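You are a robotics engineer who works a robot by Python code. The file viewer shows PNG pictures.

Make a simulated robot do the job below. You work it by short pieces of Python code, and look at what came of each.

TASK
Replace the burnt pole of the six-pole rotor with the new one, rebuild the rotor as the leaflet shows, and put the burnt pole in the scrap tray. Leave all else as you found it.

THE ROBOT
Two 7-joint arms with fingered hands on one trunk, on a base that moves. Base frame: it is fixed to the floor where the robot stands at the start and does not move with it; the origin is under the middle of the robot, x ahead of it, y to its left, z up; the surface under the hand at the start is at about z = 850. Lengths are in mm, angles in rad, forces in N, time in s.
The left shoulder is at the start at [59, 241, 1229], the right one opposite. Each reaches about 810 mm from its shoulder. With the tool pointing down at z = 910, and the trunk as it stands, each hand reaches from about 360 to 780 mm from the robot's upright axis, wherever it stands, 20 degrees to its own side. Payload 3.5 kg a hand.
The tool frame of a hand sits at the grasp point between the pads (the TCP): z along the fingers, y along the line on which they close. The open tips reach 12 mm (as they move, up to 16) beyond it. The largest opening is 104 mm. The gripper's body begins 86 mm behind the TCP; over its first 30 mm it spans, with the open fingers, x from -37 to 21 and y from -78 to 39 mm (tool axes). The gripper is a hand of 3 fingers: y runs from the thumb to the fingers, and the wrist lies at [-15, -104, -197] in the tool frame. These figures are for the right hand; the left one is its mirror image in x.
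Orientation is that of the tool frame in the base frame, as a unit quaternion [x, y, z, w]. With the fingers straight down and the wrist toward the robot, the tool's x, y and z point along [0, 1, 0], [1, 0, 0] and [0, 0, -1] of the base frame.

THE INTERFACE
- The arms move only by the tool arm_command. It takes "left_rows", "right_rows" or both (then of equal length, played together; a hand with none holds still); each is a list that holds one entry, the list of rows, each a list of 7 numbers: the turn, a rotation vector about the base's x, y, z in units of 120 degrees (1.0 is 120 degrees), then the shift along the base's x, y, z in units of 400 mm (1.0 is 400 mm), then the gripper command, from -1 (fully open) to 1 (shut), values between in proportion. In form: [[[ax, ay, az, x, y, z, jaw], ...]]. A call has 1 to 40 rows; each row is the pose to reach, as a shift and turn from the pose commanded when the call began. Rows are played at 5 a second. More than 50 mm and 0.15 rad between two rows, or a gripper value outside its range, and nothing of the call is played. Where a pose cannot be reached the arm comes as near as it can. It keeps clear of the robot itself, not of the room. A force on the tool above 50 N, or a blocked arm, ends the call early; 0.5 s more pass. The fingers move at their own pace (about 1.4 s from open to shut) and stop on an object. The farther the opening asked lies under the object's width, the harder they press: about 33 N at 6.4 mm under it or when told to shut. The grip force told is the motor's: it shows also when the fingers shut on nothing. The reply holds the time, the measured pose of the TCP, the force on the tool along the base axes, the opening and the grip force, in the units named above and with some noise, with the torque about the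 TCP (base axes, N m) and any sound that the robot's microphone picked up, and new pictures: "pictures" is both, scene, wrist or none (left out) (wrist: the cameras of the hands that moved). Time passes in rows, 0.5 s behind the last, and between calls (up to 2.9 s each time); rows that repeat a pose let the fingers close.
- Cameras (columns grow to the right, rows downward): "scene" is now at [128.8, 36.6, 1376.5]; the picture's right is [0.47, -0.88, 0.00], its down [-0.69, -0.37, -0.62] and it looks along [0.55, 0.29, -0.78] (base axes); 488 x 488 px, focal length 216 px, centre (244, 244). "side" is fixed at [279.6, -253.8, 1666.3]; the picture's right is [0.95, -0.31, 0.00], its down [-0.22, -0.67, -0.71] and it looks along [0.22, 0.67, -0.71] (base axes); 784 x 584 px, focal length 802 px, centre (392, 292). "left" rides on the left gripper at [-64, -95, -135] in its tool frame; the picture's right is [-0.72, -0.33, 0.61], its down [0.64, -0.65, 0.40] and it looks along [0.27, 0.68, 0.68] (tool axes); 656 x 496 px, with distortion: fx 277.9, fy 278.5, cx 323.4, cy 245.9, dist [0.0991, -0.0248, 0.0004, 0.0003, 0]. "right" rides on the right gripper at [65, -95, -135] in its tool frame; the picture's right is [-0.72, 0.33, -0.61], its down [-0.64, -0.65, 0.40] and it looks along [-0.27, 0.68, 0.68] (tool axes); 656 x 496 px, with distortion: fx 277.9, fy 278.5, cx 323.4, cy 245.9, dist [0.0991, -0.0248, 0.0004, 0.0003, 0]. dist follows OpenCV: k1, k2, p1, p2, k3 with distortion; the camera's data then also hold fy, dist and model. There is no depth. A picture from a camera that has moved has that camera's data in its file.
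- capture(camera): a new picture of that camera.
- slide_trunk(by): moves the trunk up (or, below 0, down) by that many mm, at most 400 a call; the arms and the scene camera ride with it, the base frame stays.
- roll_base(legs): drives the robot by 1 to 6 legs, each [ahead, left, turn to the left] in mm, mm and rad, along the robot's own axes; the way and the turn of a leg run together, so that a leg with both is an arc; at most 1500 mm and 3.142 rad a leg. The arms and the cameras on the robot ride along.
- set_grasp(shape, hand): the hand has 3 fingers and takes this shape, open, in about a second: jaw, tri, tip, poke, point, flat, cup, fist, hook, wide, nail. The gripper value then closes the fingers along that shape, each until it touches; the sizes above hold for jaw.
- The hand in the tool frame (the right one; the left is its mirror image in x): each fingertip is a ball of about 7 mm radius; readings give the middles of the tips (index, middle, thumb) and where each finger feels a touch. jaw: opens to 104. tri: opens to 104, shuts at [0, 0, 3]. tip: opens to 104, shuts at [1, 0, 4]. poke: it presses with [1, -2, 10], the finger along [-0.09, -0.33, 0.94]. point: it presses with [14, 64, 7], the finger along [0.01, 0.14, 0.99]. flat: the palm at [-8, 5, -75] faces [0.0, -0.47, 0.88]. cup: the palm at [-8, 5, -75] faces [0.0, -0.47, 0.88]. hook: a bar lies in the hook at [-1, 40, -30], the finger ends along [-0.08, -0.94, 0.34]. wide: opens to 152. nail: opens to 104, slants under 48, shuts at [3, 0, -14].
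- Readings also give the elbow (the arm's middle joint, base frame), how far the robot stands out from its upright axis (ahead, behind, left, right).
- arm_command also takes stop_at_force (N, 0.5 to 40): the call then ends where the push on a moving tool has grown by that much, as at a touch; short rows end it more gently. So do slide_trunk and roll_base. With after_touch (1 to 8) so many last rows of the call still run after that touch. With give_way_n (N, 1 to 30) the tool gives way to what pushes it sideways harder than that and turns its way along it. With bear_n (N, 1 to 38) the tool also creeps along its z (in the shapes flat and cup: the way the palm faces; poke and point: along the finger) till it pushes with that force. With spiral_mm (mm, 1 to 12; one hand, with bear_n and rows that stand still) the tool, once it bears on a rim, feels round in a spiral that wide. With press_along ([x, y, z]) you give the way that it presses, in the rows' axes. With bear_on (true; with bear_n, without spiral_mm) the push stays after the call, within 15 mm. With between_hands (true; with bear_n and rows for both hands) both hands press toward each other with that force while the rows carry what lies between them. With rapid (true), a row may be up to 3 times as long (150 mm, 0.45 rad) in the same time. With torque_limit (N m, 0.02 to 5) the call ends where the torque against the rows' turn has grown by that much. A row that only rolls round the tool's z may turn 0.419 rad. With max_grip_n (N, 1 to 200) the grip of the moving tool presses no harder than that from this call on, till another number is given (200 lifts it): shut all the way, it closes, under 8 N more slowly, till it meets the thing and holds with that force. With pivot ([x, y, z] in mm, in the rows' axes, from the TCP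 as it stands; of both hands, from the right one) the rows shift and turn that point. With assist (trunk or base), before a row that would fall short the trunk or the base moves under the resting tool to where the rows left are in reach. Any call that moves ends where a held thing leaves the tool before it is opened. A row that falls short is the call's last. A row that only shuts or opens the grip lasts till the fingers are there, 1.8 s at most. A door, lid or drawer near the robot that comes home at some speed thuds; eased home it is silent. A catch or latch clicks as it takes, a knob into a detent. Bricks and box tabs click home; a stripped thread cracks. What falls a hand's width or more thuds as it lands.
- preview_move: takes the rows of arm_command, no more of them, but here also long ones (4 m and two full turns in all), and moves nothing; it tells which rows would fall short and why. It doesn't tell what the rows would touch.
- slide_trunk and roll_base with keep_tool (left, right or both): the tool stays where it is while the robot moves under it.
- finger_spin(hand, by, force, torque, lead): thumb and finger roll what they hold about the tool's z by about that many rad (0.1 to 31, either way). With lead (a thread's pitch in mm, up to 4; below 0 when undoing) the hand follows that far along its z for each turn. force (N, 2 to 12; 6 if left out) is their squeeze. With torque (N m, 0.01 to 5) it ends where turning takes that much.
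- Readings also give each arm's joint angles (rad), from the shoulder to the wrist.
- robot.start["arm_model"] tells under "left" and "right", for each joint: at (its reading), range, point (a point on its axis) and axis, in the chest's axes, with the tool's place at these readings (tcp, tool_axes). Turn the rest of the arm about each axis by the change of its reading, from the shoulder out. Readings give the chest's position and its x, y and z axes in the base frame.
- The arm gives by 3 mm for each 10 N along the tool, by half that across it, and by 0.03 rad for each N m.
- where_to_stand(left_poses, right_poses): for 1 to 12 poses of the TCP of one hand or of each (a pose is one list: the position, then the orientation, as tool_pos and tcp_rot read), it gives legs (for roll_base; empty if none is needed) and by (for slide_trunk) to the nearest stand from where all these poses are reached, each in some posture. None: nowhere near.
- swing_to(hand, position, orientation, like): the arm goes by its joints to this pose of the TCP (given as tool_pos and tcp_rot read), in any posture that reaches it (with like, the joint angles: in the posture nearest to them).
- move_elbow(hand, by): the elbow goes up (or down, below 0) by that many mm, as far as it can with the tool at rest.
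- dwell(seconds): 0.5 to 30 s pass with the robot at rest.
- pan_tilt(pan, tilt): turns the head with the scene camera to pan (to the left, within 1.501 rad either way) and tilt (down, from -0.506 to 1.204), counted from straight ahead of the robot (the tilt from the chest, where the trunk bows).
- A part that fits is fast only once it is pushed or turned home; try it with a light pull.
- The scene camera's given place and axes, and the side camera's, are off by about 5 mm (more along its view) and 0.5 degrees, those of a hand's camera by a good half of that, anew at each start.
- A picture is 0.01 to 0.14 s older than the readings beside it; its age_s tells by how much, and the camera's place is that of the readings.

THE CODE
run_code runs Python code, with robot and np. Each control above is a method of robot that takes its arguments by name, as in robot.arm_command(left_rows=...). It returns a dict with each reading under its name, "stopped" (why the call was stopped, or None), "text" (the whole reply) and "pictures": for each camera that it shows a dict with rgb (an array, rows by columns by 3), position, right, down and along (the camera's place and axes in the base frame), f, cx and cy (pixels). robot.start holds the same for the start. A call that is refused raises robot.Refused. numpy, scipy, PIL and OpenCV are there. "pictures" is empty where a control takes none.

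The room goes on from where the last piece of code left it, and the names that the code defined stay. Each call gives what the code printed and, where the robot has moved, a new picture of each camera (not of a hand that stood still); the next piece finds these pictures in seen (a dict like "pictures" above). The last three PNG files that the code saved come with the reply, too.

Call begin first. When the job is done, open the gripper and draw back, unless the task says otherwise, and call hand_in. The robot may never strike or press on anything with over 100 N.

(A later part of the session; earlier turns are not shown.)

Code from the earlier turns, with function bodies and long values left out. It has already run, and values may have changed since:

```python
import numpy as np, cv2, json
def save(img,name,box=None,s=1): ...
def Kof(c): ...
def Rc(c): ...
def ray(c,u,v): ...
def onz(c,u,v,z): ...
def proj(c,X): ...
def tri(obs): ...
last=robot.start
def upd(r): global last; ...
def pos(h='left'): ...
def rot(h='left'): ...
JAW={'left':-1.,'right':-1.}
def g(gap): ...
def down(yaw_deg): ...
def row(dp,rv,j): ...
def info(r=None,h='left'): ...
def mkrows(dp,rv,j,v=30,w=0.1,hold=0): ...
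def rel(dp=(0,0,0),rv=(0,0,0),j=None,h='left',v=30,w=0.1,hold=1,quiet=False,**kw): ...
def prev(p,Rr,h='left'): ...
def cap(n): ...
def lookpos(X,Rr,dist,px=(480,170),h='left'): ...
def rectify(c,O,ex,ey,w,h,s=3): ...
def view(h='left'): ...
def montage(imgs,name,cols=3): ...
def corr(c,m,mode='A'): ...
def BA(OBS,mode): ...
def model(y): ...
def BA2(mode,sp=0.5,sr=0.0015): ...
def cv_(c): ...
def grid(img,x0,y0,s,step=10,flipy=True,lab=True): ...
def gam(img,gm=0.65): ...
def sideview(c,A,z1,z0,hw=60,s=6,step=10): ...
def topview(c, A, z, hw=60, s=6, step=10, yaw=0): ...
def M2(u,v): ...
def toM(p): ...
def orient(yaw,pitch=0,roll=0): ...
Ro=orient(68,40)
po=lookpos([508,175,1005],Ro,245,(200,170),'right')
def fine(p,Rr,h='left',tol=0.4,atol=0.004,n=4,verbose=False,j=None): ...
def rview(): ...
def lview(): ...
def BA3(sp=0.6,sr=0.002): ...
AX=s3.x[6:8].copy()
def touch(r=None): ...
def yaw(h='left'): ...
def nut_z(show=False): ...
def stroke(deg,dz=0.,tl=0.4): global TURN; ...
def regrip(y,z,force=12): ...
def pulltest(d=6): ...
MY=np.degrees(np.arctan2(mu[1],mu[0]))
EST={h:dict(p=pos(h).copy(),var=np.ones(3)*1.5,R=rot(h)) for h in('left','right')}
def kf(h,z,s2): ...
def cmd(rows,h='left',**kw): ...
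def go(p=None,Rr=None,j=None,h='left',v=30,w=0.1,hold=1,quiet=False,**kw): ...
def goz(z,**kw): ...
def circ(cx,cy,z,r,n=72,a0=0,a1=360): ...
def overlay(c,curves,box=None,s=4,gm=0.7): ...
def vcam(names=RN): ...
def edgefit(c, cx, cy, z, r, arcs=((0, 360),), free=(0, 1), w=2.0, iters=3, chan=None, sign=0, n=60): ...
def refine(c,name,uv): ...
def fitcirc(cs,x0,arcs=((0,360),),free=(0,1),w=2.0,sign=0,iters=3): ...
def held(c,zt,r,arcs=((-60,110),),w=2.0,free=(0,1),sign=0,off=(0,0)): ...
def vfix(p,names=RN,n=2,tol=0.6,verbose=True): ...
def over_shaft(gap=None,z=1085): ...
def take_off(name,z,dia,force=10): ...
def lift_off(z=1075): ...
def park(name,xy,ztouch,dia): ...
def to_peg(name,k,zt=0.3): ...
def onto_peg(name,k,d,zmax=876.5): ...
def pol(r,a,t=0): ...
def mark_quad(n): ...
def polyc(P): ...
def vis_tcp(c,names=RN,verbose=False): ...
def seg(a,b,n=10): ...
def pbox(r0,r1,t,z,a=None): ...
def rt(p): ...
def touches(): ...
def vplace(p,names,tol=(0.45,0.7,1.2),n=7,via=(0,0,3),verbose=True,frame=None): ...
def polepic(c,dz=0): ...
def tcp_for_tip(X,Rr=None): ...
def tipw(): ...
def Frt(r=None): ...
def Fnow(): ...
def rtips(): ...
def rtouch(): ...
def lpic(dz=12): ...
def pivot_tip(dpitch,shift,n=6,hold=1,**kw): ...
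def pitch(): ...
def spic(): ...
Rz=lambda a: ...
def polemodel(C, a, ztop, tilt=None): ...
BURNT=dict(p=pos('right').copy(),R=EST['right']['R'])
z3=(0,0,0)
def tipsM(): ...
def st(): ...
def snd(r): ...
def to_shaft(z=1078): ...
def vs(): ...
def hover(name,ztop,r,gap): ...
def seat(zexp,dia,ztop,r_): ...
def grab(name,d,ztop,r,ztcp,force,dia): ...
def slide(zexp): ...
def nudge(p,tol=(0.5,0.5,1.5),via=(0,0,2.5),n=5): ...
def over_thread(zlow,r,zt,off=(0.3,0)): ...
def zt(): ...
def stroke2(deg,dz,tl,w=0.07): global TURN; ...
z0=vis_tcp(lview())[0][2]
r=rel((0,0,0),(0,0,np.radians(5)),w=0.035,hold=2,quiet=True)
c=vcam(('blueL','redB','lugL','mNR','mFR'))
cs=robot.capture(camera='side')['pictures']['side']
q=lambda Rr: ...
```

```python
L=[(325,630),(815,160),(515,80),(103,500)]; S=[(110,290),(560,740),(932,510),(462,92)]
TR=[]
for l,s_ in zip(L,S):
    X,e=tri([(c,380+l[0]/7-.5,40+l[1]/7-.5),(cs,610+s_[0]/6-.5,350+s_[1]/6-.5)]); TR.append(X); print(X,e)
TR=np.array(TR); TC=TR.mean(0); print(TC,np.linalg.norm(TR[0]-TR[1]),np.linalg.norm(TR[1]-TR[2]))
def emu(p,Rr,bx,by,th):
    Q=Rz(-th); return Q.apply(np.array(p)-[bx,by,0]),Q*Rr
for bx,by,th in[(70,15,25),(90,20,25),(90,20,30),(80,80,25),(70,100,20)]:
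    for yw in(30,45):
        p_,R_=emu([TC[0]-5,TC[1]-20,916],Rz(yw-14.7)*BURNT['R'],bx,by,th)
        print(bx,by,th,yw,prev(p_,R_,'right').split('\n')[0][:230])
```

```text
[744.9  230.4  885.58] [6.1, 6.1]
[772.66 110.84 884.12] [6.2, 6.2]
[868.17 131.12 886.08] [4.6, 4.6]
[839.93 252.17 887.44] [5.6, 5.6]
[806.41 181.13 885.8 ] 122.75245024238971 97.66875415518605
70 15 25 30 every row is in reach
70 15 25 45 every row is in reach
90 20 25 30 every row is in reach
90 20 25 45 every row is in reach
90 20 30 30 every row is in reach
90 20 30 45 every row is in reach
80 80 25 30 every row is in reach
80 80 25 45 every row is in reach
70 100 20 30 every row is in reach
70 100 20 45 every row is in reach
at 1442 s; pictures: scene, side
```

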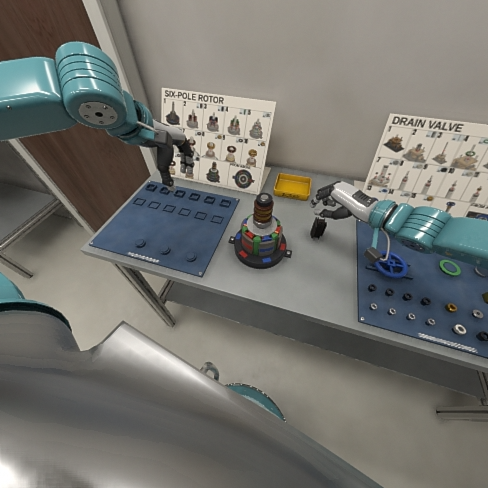

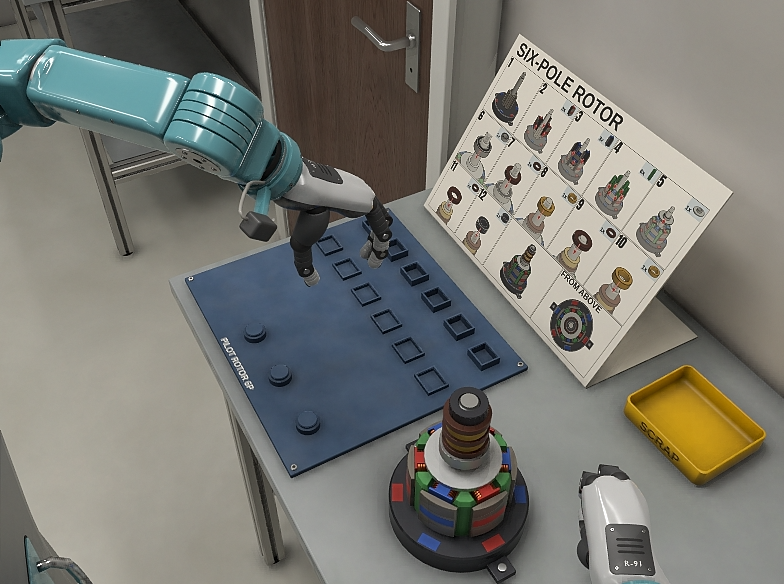

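```python
TY=np.degrees(np.arctan2(*((TR[3]-TR[0]+TR[2]-TR[1])[[1,0]]))); print(TY)
ev=np.array([-np.sin(np.radians(TY)),np.cos(np.radians(TY)),0]); eu=np.array([ev[1],-ev[0],0])
for bx,by,th in[(80,20,25),(90,40,25),(90,40,30)]:
    for P in(np.r_[TC[:2],916]-35*ev,np.r_[TC[:2],878]+37*ev,np.r_[TC[:2],990]-35*ev,np.array([634,40,912.])):
        p_,R_=emu(P,down(TY),bx,by,th)
        print(bx,by,th,P,prev(p_,R_,'right').split('\n')[0][:260])
go(po+[-10,-70,50],Ro,h='right',v=20,quiet=True)
go((510,-210,1060),down(-10),h='right',j=g(44),v=25)
print(last['right_joint angles'],last['right_elbow'],last['left_elbow'])
```

```text
12.448762131828977
80 20 25 [813.96 146.96 916.  ] every row is in reach
80 20 25 [798.44 217.26 878.  ] right hand would fall short: row 12 (row 12: the arm is stretched; short by 19.0 mm and 0.105 rad; the last pose is in reach with the trunk moved by -150.0 mm; with assist the robot looks for a place from which the rows are in reach)
80 20 25 [813.96 146.96 990.  ] every row is in reach
80 20 25 [634.  40. 912.] every row is in reach
90 40 25 [813.96 146.96 916.  ] every row is in reach
90 40 25 [798.44 217.26 878.  ] every row is in reach
90 40 25 [813.96 146.96 990.  ] every row is in reach
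90 40 25 [634.  40. 912.] every row is in reach
90 40 30 [813.96 146.96 916.  ] every row is in reach
90 40 30 [798.44 217.26 878.  ] every row is in reach
90 40 30 [813.96 146.96 990.  ] every row is in reach
90 40 30 [634.  40. 912.] every row is in reach
t=1447.4 right pos [ 510.6 -211.2 1059. ] yaw -10.4 z [0.003, -0.003, -1.0] F [0.4, -0.9, 0.1] M [0.04, -0.01, 0.04] gap 43.3 grip 0.1 stop: None
[1.709, 0.88, -1.506, 2.072, -2.15, 1.508, -1.768] [273.0, -454.0, 1233.2] [121.4, 535.2, 1262.5]
at 1447 s; pictures: scene, right, side
```

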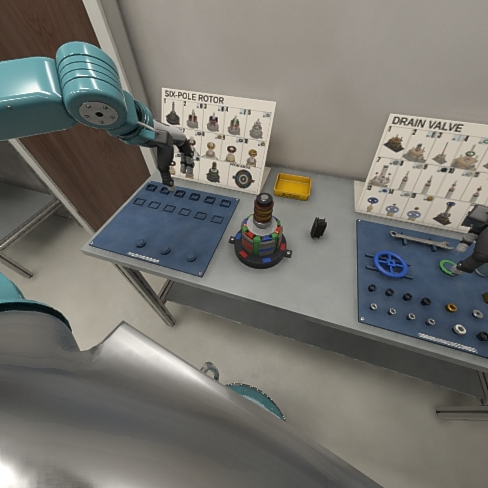

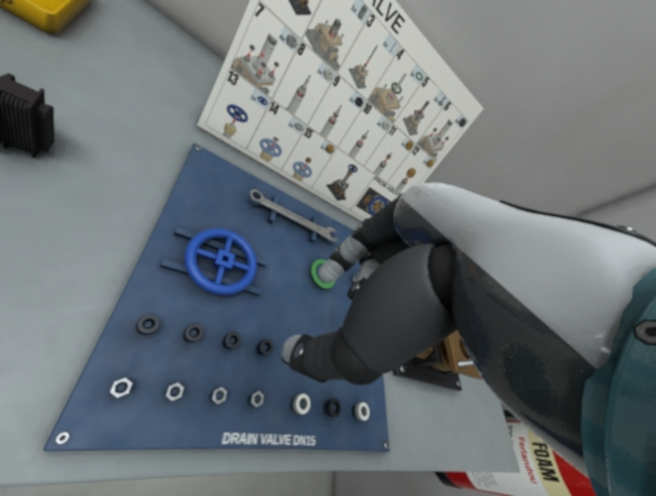

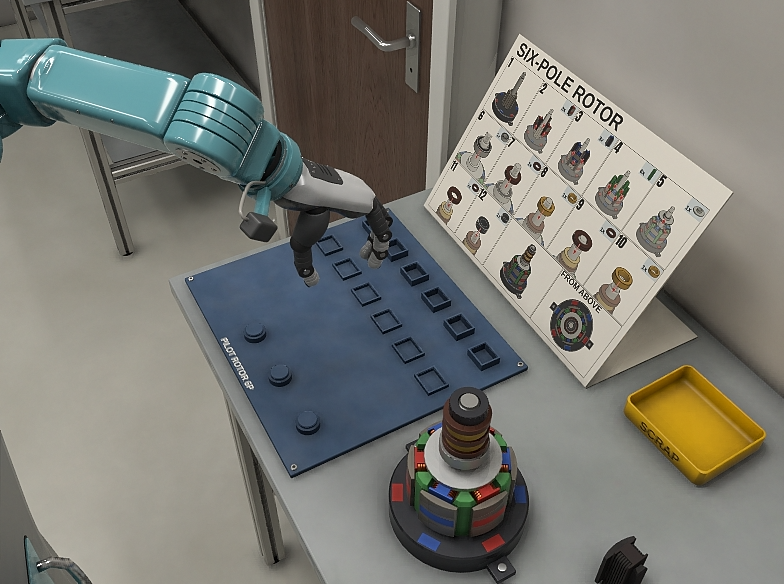

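```python
r=upd(robot.roll_base(legs=[[92,58,0],[0,0,0.47]],stop_at_force=10)); print(r['stopped'],r['robot x, y, heading'],snd(r))
for h in('left','right'): EST[h]['p']=pos(h).copy(); EST[h]['R']=rot(h); EST[h]['var']=np.ones(3)*1.5; info(h=h)
print(prev(np.r_[TC[:2],878]+37*ev,down(TY),'right'))
```

```text
None [90.4, 54.9, 0.46] []
t=1454.0 left pos [ 322.1  570.1 1087.8] yaw 37.1 z [0.001, 0.002, -1.0] F [0.3, 0.0, -0.4] M [0.02, -0.01, 0.0] gap 53.6 grip 0.1 stop: None
t=1454.0 right pos [ 640.8   94.7 1059.1] yaw 16.1 z [0.006, -0.002, -1.0] F [0.6, 0.0, -0.6] M [0.0, -0.01, -0.03] gap 43.3 grip 0.1 stop: None
every row is in reach
right fingertips at the last pose, as now bent (base frame): [[826.0, 223.0, 874.0], [796.0, 208.0, 925.0], [769.0, 211.0, 875.0]]
at 1454 s; pictures: scene, right, left, side
```

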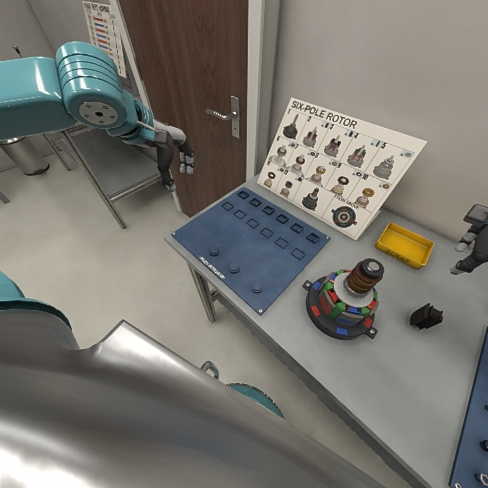

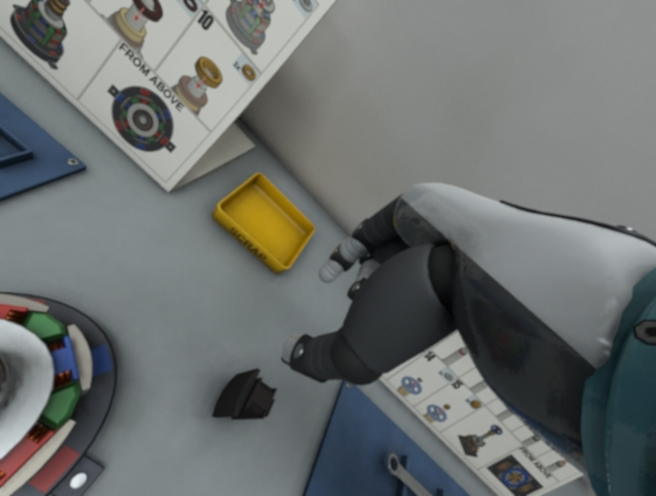

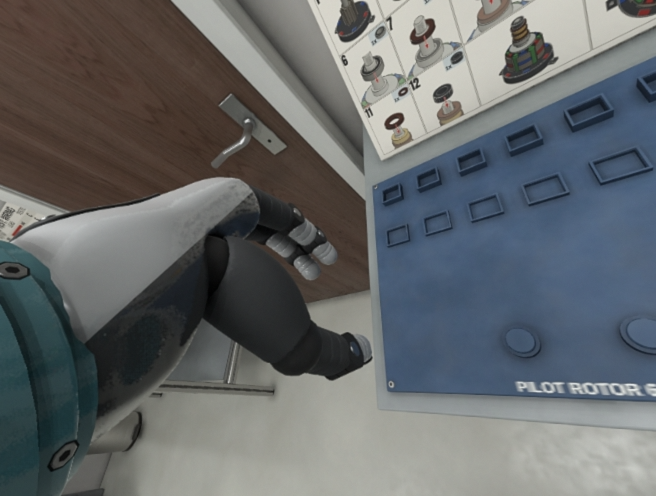

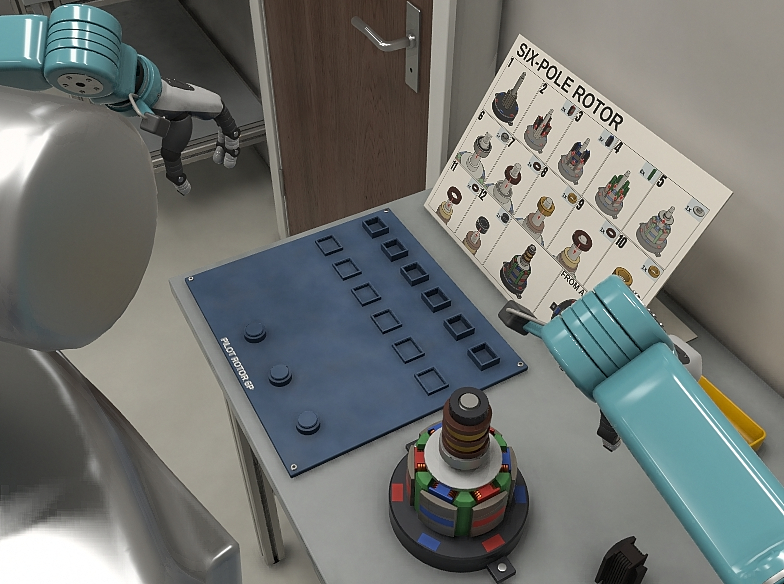

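```python
go((635,39,1010),down(15),h='right',v=20,quiet=True)
go((635,39,940),down(15),h='right',v=12,stop_at_force=3)
cr=rview()
montage([topview(cr,pos('right'),921,32,12,5,15),overlay(cr,polemodel(pos('right'),105,921),s=6,gm=0.5)],'t.png',2)
```

```text
t=1458.4 right pos [632.5  36.9 939. ] yaw 15.0 z [-0.002, 0.004, -1.0] F [-0.1, 0.7, 0.0] M [-0.01, 0.02, -0.02] gap 43.3 grip 0.0 stop: None
at 1458 s; pictures: scene, right, side, t.png
```

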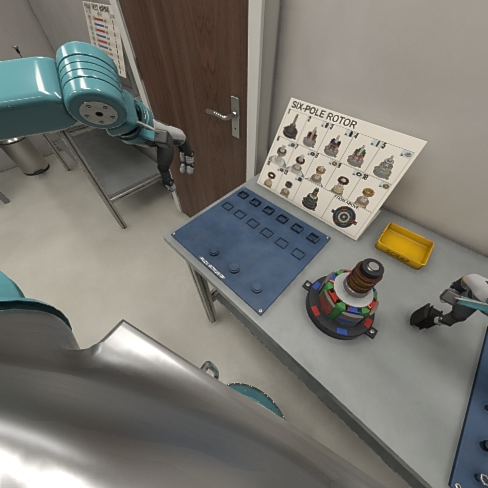

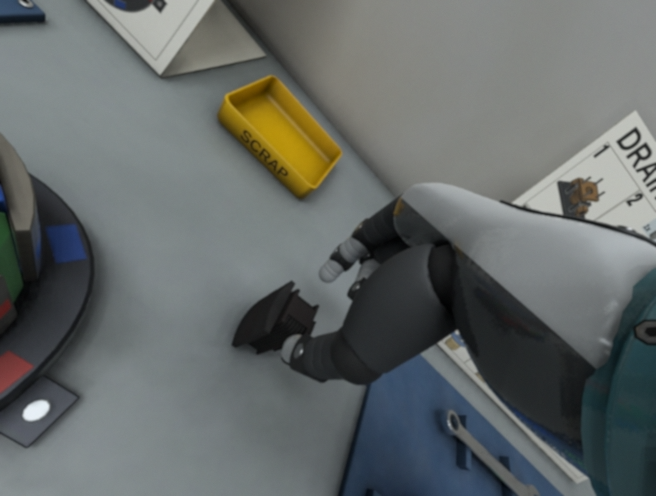

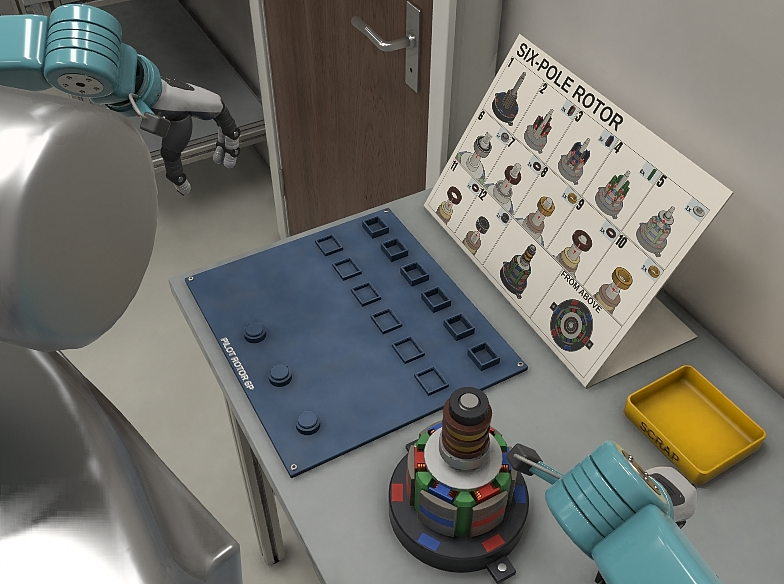

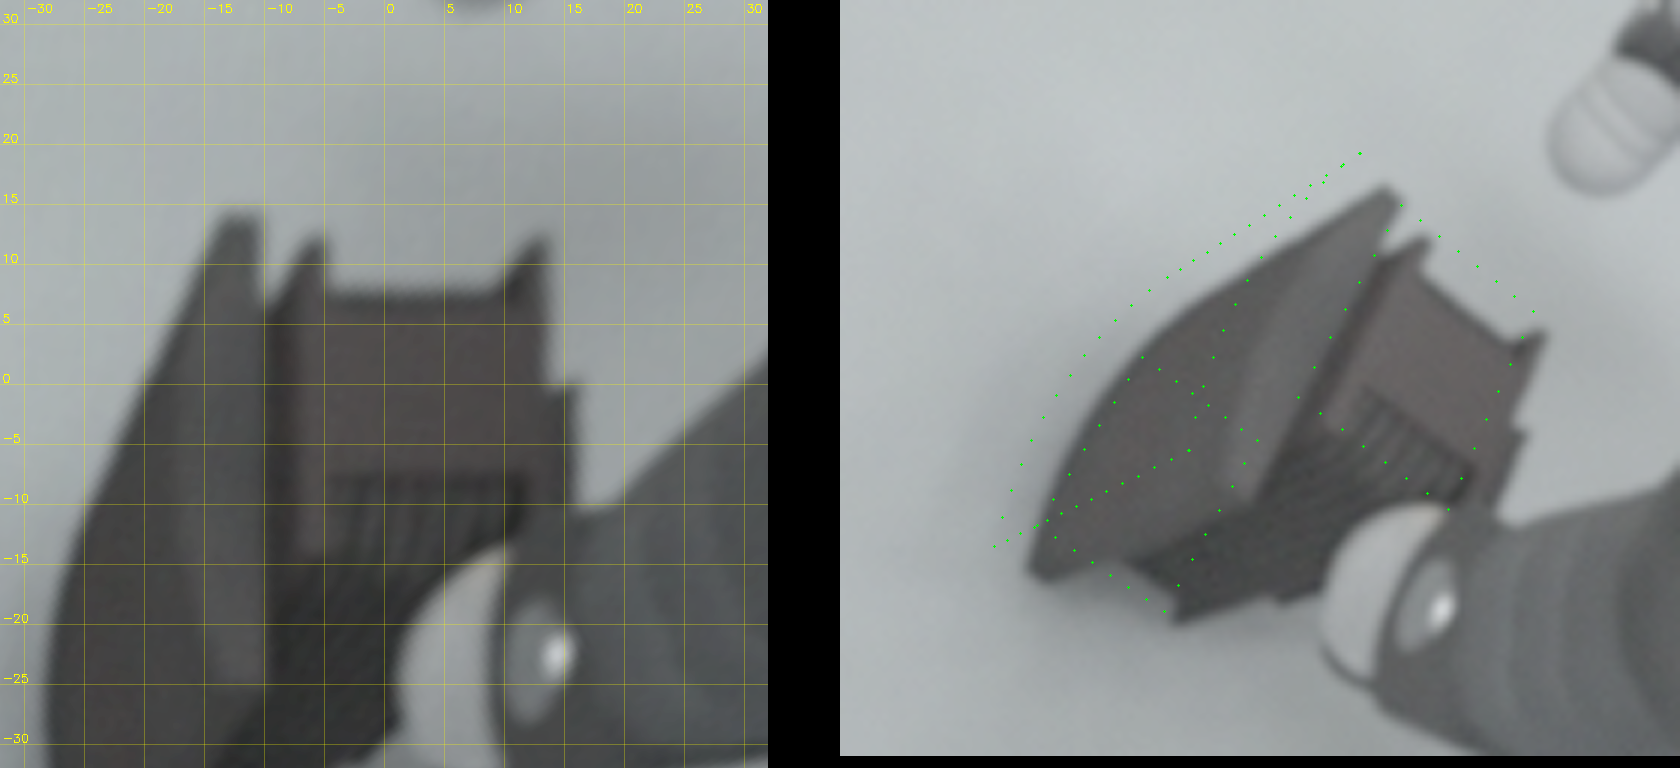

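```python
rel(np.r_[(-1.0*ev)[:2],911.5-pos('right')[2]],h='right',v=4,stop_at_force=3)
cmd([row(z3,z3,g(x)) for x in (36,28,22,16,8,8,8,8)],'right',max_grip_n=20)
upd(robot.dwell(seconds=0.5)); info(h='right'); print(last['right_touch'],last['right_mean force'])
cr=rview(); a=topview(cr,pos('right'),921,32,12,5,15)
rel((0,0,20),h='right',v=4,stop_at_force=8)
upd(robot.dwell(seconds=0.5)); print(last['right_touch'],last['right_mean force'])
cr=rview()
montage([a,overlay(cr,polemodel(pos('right'),105,pos('right')[2]+9),s=6,gm=0.5)],'t.png',2)
```

```text
t=1460.4 right pos [634.7  37.5 912.7] yaw 15.0 z [-0.002, 0.004, -1.0] F [-0.1, -0.1, 0.4] M [0.02, 0.01, 0.0] gap 43.3 grip 0.1 stop: None
t=1463.3 right pos [634.6  37.5 912.6] yaw 15.0 z [-0.002, 0.004, -1.0] F [0.8, 0.6, 0.1] M [-0.03, 0.02, 0.0] gap 26.5 grip 19.8 stop: None
[[-0.2, 12.2, 3.6], None, [-0.2, -14.3, 2.2]] [0.62, 0.3, 0.17]
t=1464.7 right pos [634.2  36.2 931.8] yaw 15.0 z [-0.002, 0.004, -1.0] F [0.2, -0.4, -3.1] M [0.0, 0.01, -0.03] gap 26.1 grip 20.0 stop: None
[[-0.2, 12.9, 3.3], None, [-0.4, -13.8, 3.0]] [0.01, -0.47, -3.52]
at 1465 s; pictures: scene, right, side, t.png
```

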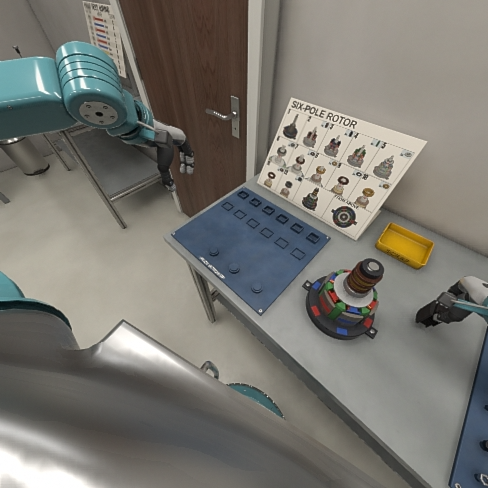

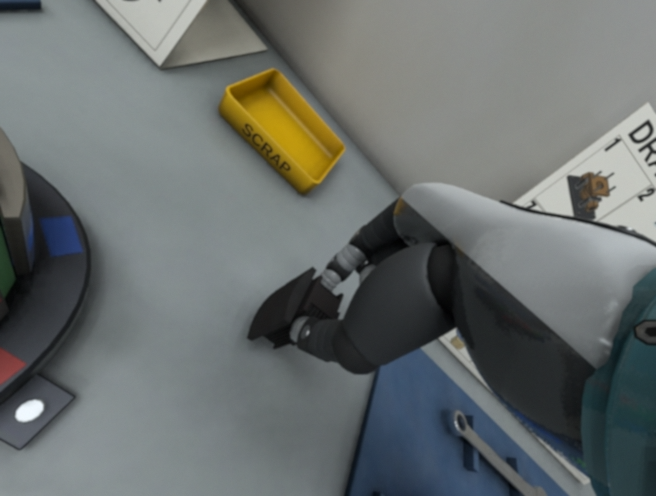

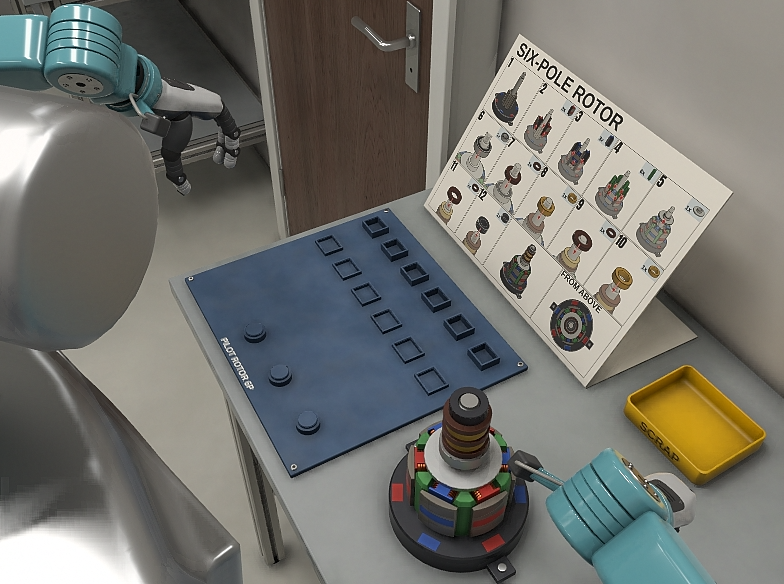

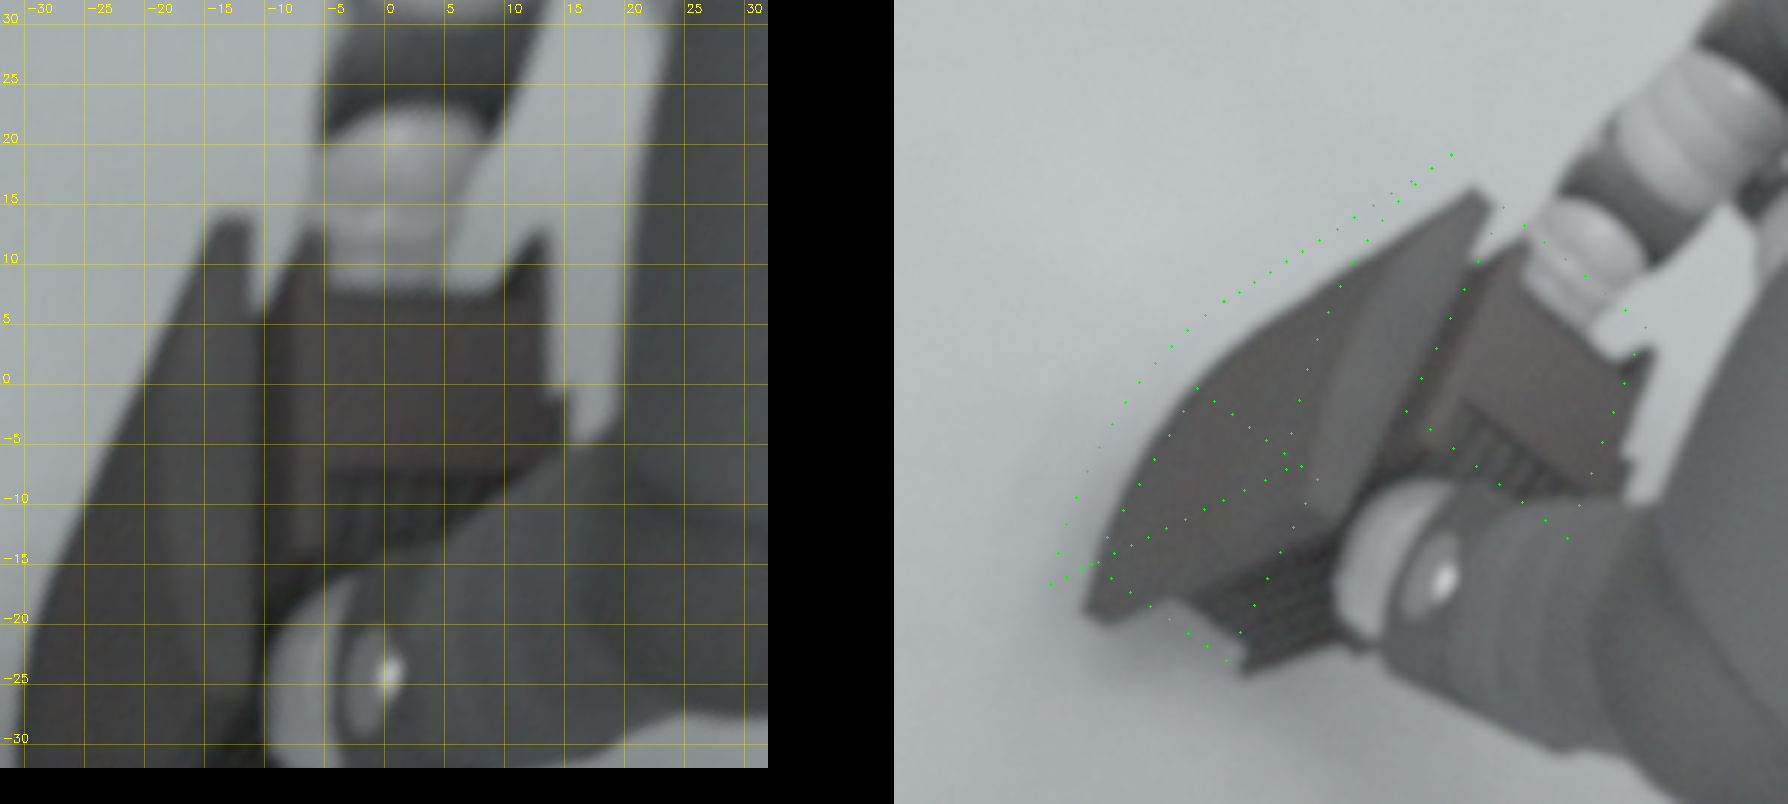

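```python
go((660,35,985),down(14),h='right',v=15,quiet=True)
go((770,80,985),down(TY),h='right',v=15,quiet=True)
P0=np.r_[TC[:2],975]-33*ev
go(P0,down(TY),h='right',v=12,stop_at_force=4)
upd(robot.dwell(seconds=0.5)); print(last['right_touch'],last['right_mean force'],last['right_joint angles'],last['right_elbow'])
cr=rview()
save(topview(cr,pos('right'),884,110,4,10,TY),'t.png')
```

```text
t=1472.2 right pos [812.8 147.3 974.5] yaw 12.5 z [0.002, -0.004, -1.0] F [0.0, -0.3, -3.0] M [0.02, 0.03, 0.0] gap 25.6 grip 19.9 stop: None
[[0.1, 13.8, 3.7], None, [0.2, -12.6, 1.4]] [0.06, 0.03, -3.3] [1.562, 0.504, -1.543, 1.1, -2.183, 1.094, -2.155] [550.3, -117.3, 1194.1]
at 1473 s; pictures: scene, right, side, t.png
```

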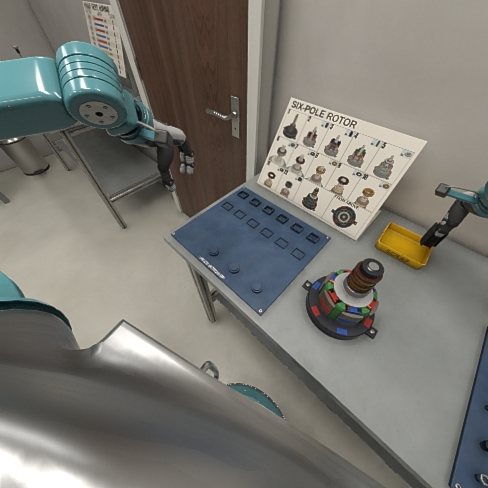

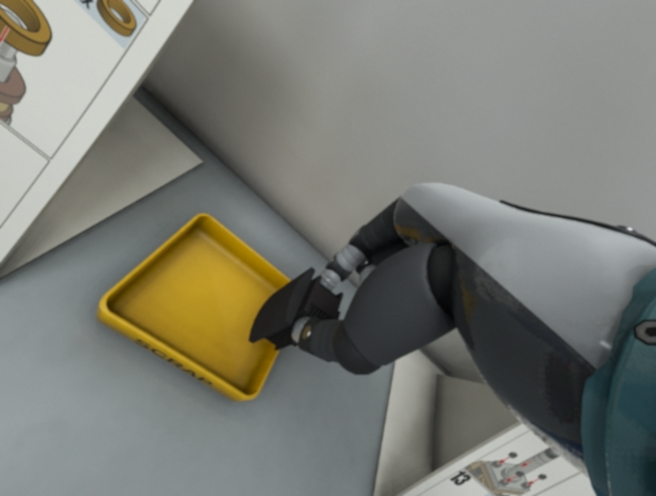

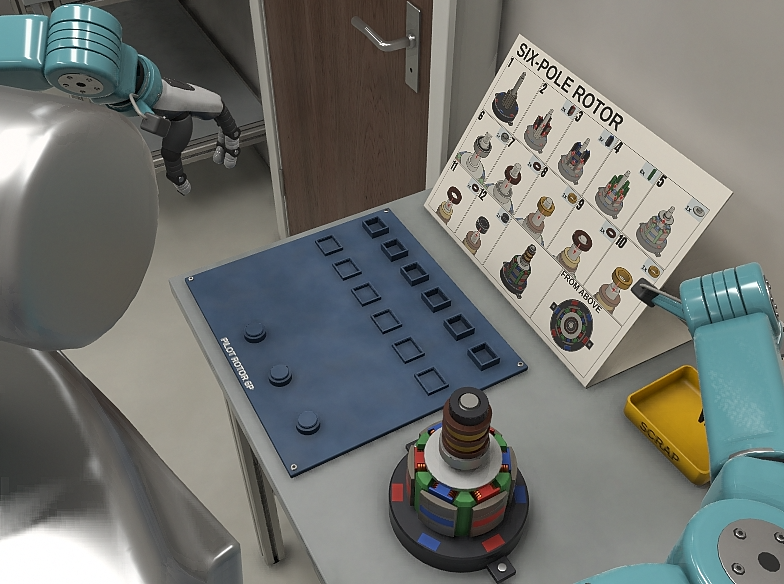

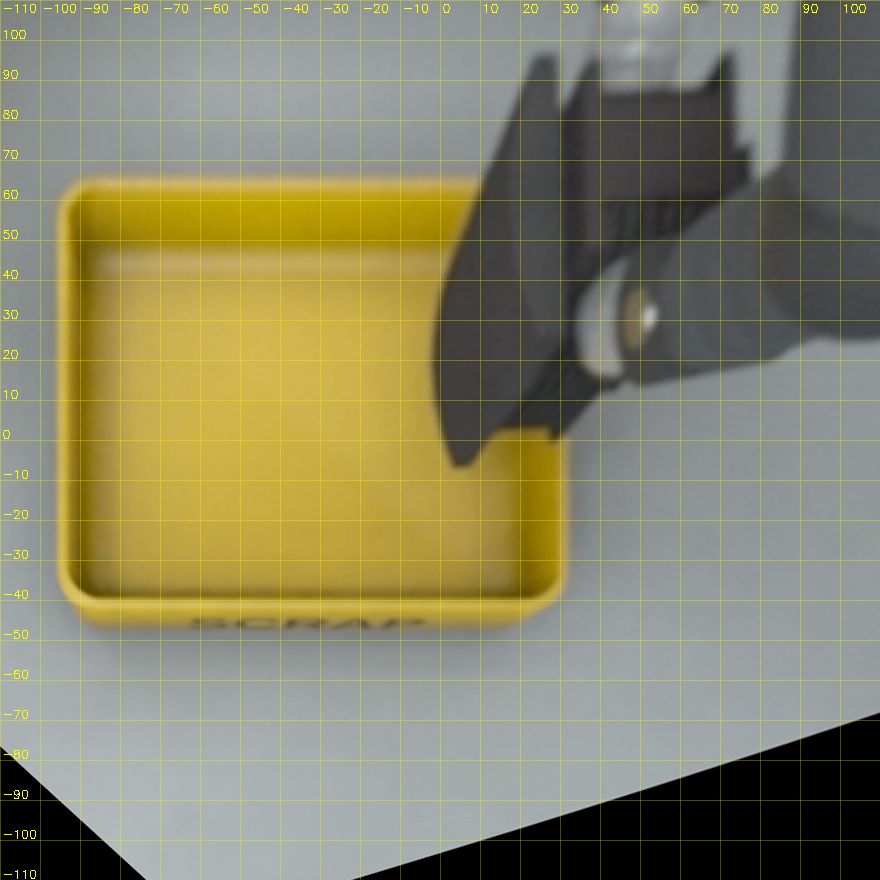

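```python
rel(eu*12+ev*1+[0,0,-20],h='right',v=8,stop_at_force=3)
rel((0,0,-28),h='right',v=5,stop_at_force=3)
r=rel((0,0,-20),h='right',v=1.5,stop_at_force=2.5)
upd(robot.dwell(seconds=0.5)); print(last['right_touch'],last['right_mean force'])
cr=rview(); save(cr,'r.png',box=(100,180,400,420),s=4)
```

```text
t=1474.2 right pos [824.9 151.7 957.4] yaw 12.5 z [0.003, -0.003, -1.0] F [-0.3, -0.4, -3.3] M [-0.02, 0.01, 0.0] gap 24.3 grip 20.4 stop: None
t=1475.8 right pos [825.7 151.2 927.4] yaw 12.5 z [0.003, -0.003, -1.0] F [0.1, 0.9, -3.2] M [0.01, -0.02, 0.04] gap 23.9 grip 20.6 stop: None
t=1478.3 right pos [825.6 151.9 915.8] yaw 12.5 z [0.003, -0.003, -1.0] F [0.4, -0.2, -2.8] M [0.04, -0.03, 0.01] gap 23.9 grip 19.8 stop: stopped in row 10 (right hand): the force on the tool changed by as much as was asked; the commanded pose now lies on the row's line, as far along as the tool got
[[1.3, 13.5, 3.8], None, [0.2, -12.7, 2.1]] [-0.25, -0.57, -1.84]
at 1479 s; pictures: scene, right, side, r.png
```

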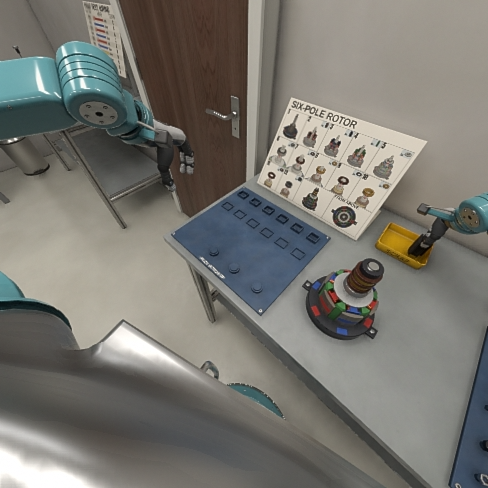

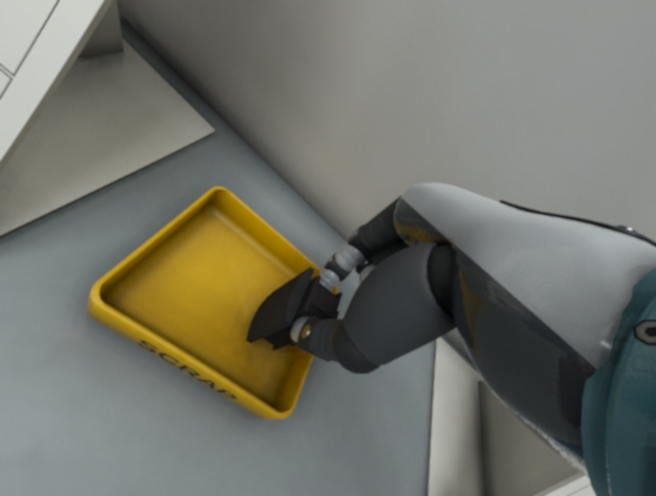

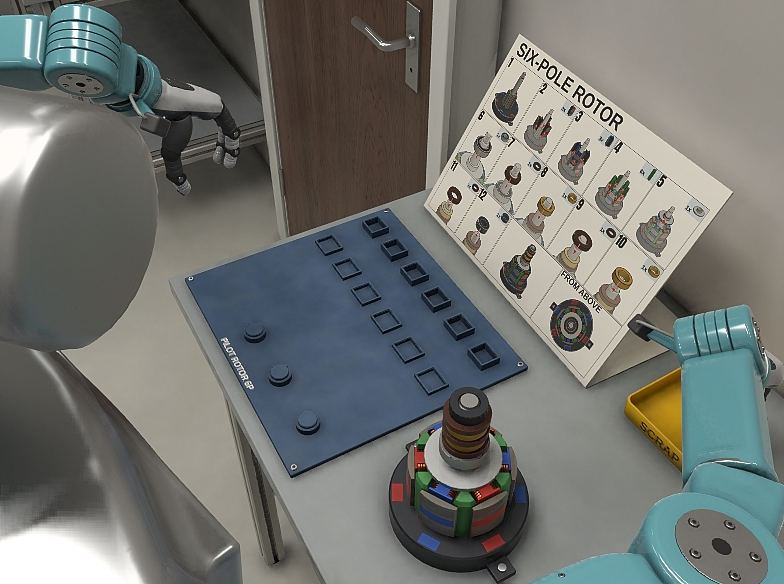

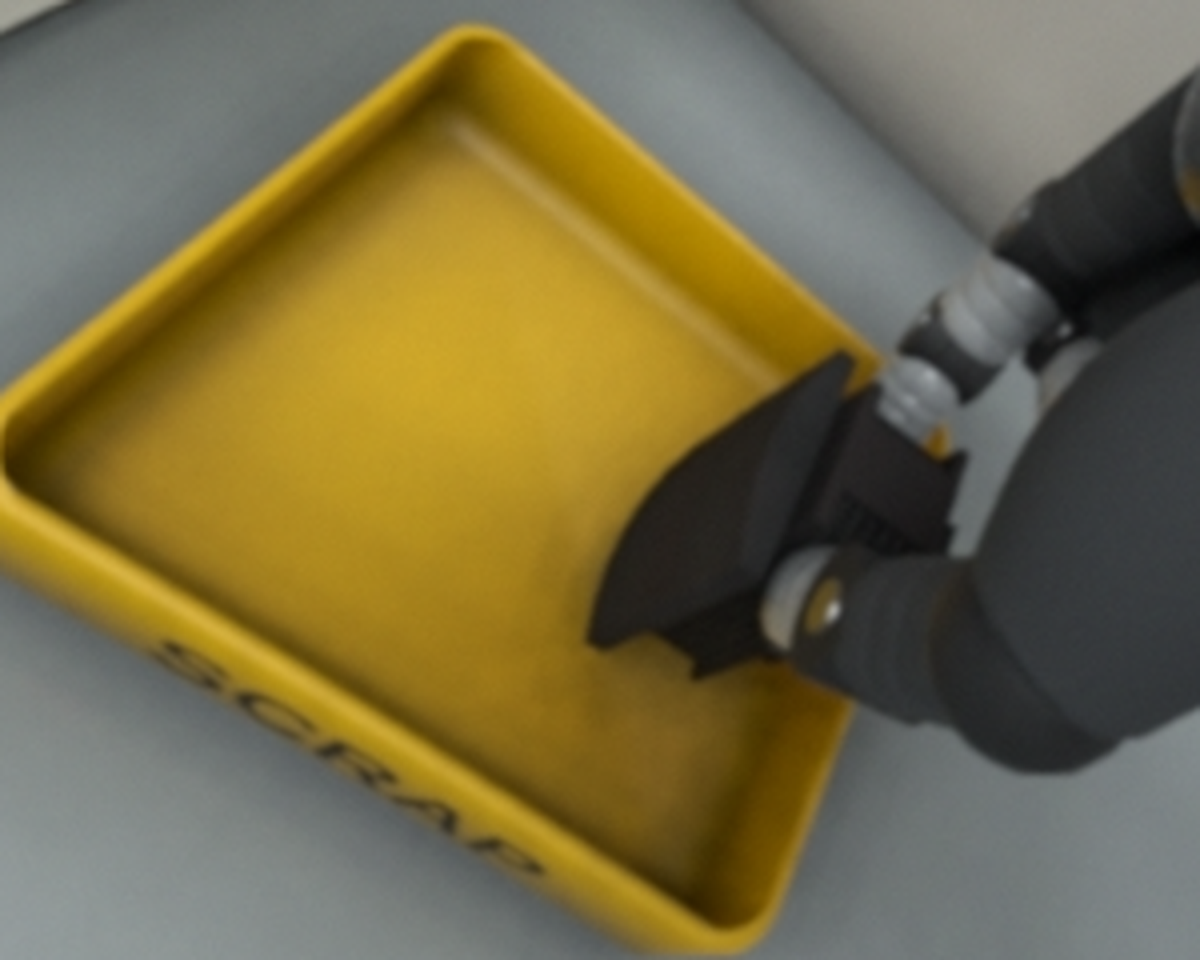

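```python
def hinge(th):
    rotc=lambda v,t:np.array([v[0]*np.cos(t)+v[1]*np.sin(t),-v[0]*np.sin(t)+v[1]*np.cos(t)])
    P=np.array([39.5,57.]); E1=np.array([49,0.]); E2=np.array([58,8.]); t1=np.arctan2(8,9); t=np.radians(th)
    Q=E1+rotc(P-E1,t) if t<=t1 else E1+[np.hypot(8,9),0]+rotc(P-E2,t)
    return Q-P
H=lambda th:ev*hinge(th)[0]+np.array([0,0,hinge(th)[1]])
print(H(90)); print(prev(pos('right')+H(90),rot('right'),'right'))
rel((0,0,-1.3),h='right',v=1.3,quiet=True,max_grip_n=13); upd(robot.dwell(seconds=0.5)); print(last['right_mean force'])
def seg(a,b):
    ths=np.linspace(a,b,int(round((b-a)/3))+1)[1:]
    r=cmd([row(H(t)-H(a),z3,JAW['right']) for t in ths],'right',stop_at_force=7); upd(robot.dwell(seconds=0.5))
    print(b,r['stopped'],pos('right'),last['right_mean force'],last['right_finger_gap'],last.get('right_touch')); return r
ims=[]
for a,b in((0,21),(21,42)):
    r=seg(a,b); ims.append(cv2.resize(gam(rview()['rgb'][200:420,120:400],0.7),None,fx=3,fy=3,interpolation=cv2.INTER_CUBIC))
    if r['stopped']: break
montage(ims,'r.png',2)
```

```text
[-15.21  68.88 -38.5 ]
every row is in reach
right fingertips at the last pose, as now bent (base frame): [[827.0, 226.0, 875.0], [809.0, 212.0, 936.0], [793.0, 217.0, 876.0]]
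[-0.31, -0.33, -0.95]
21 None [821.6 172.5 915.4] [-0.48, -0.95, 0.11] 25.9 [[0.3, 12.5, 2.5], None, [0.3, -13.8, 1.5]]
42 None [816.3 190.4 908.6] [0.37, -0.3, -0.87] 25.9 [[-0.3, 13.2, 3.2], None, [0.4, -14.3, 1.7]]
at 1485 s; pictures: scene, right, side, r.png
```

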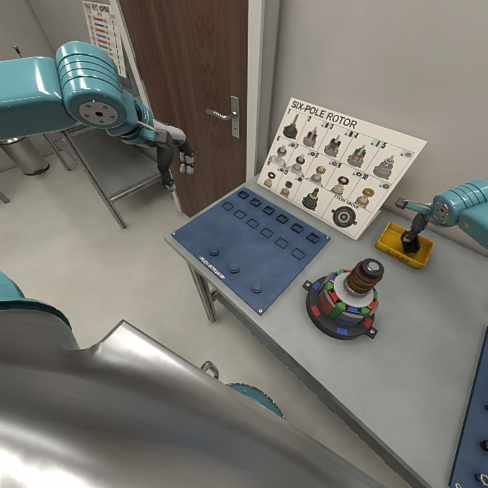

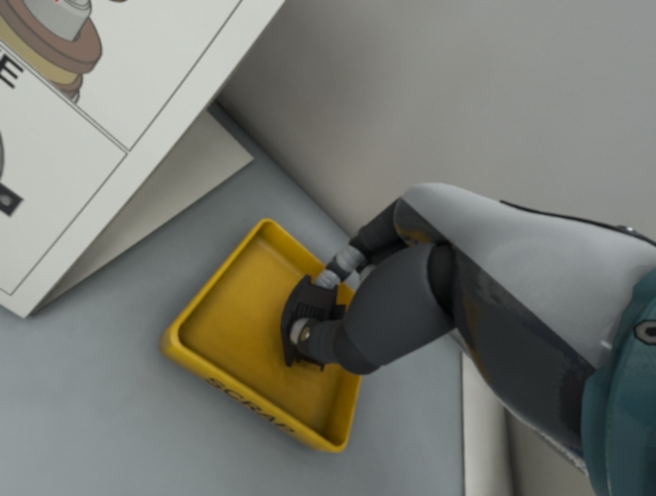

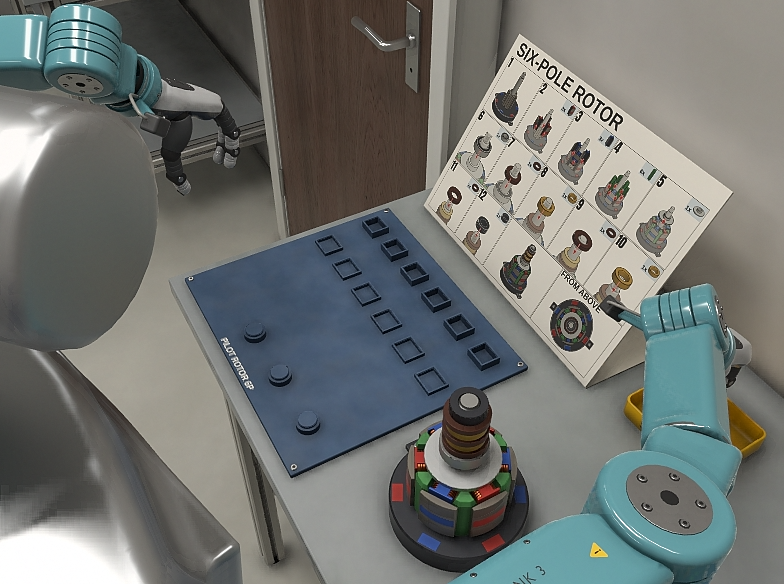

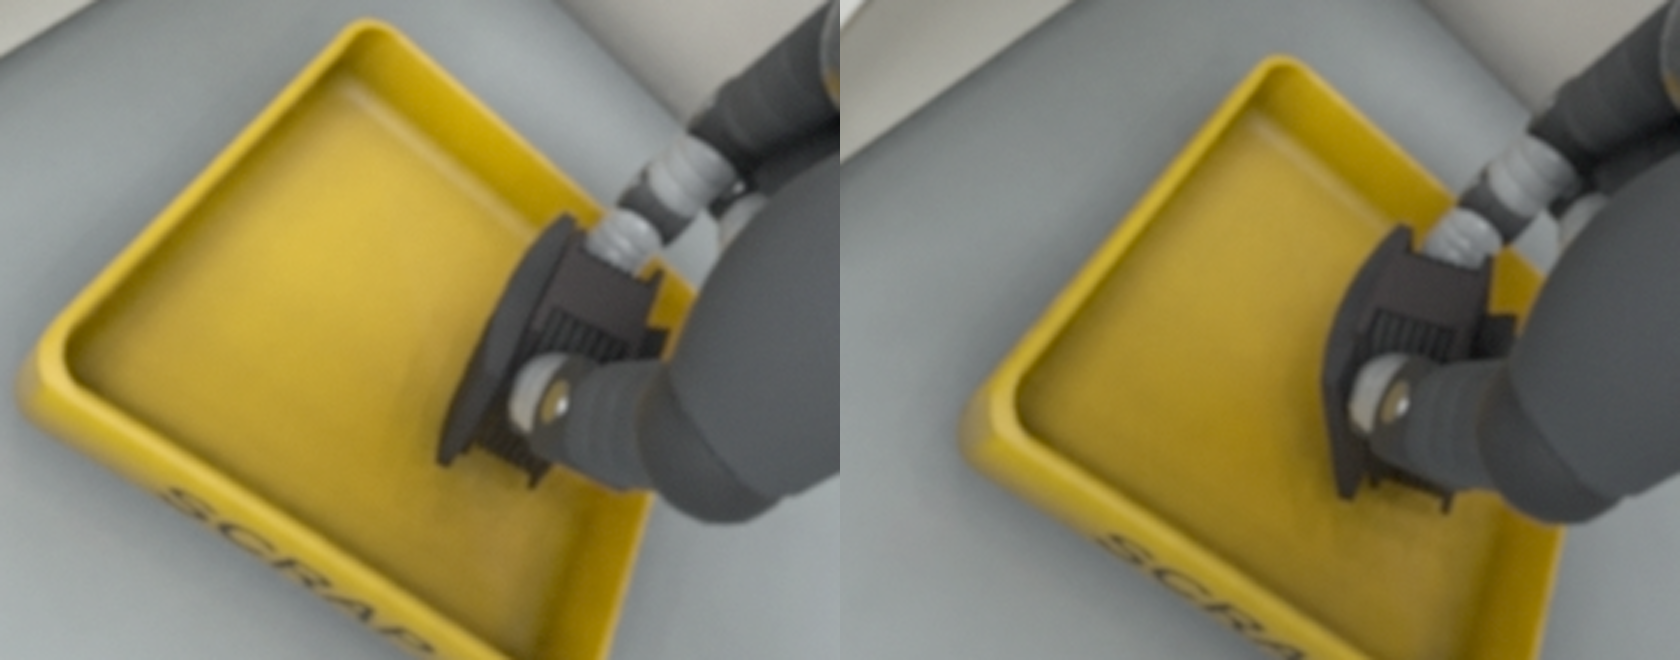

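```python
ims=[]
for a,b in((42,66),(66,84)):
    r=seg(a,b); ims.append(cv2.resize(gam(rview()['rgb'][220:480,170:450],0.7),None,fx=3,fy=3,interpolation=cv2.INTER_CUBIC))
    if r['stopped']: break
montage(ims,'r.png',2)
```

```text
66 None [812.5 208.  895.3] [-0.2, 1.26, 0.77] 25.9 [[0.4, 12.9, 3.1], None, [-0.8, -14.0, 1.8]]
84 None [811.5 218.4 883. ] [-0.35, 0.72, -0.7] 26.0 [[-0.2, 13.0, 3.5], None, [-0.6, -14.5, 2.3]]
at 1489 s; pictures: scene, right, side, r.png
```

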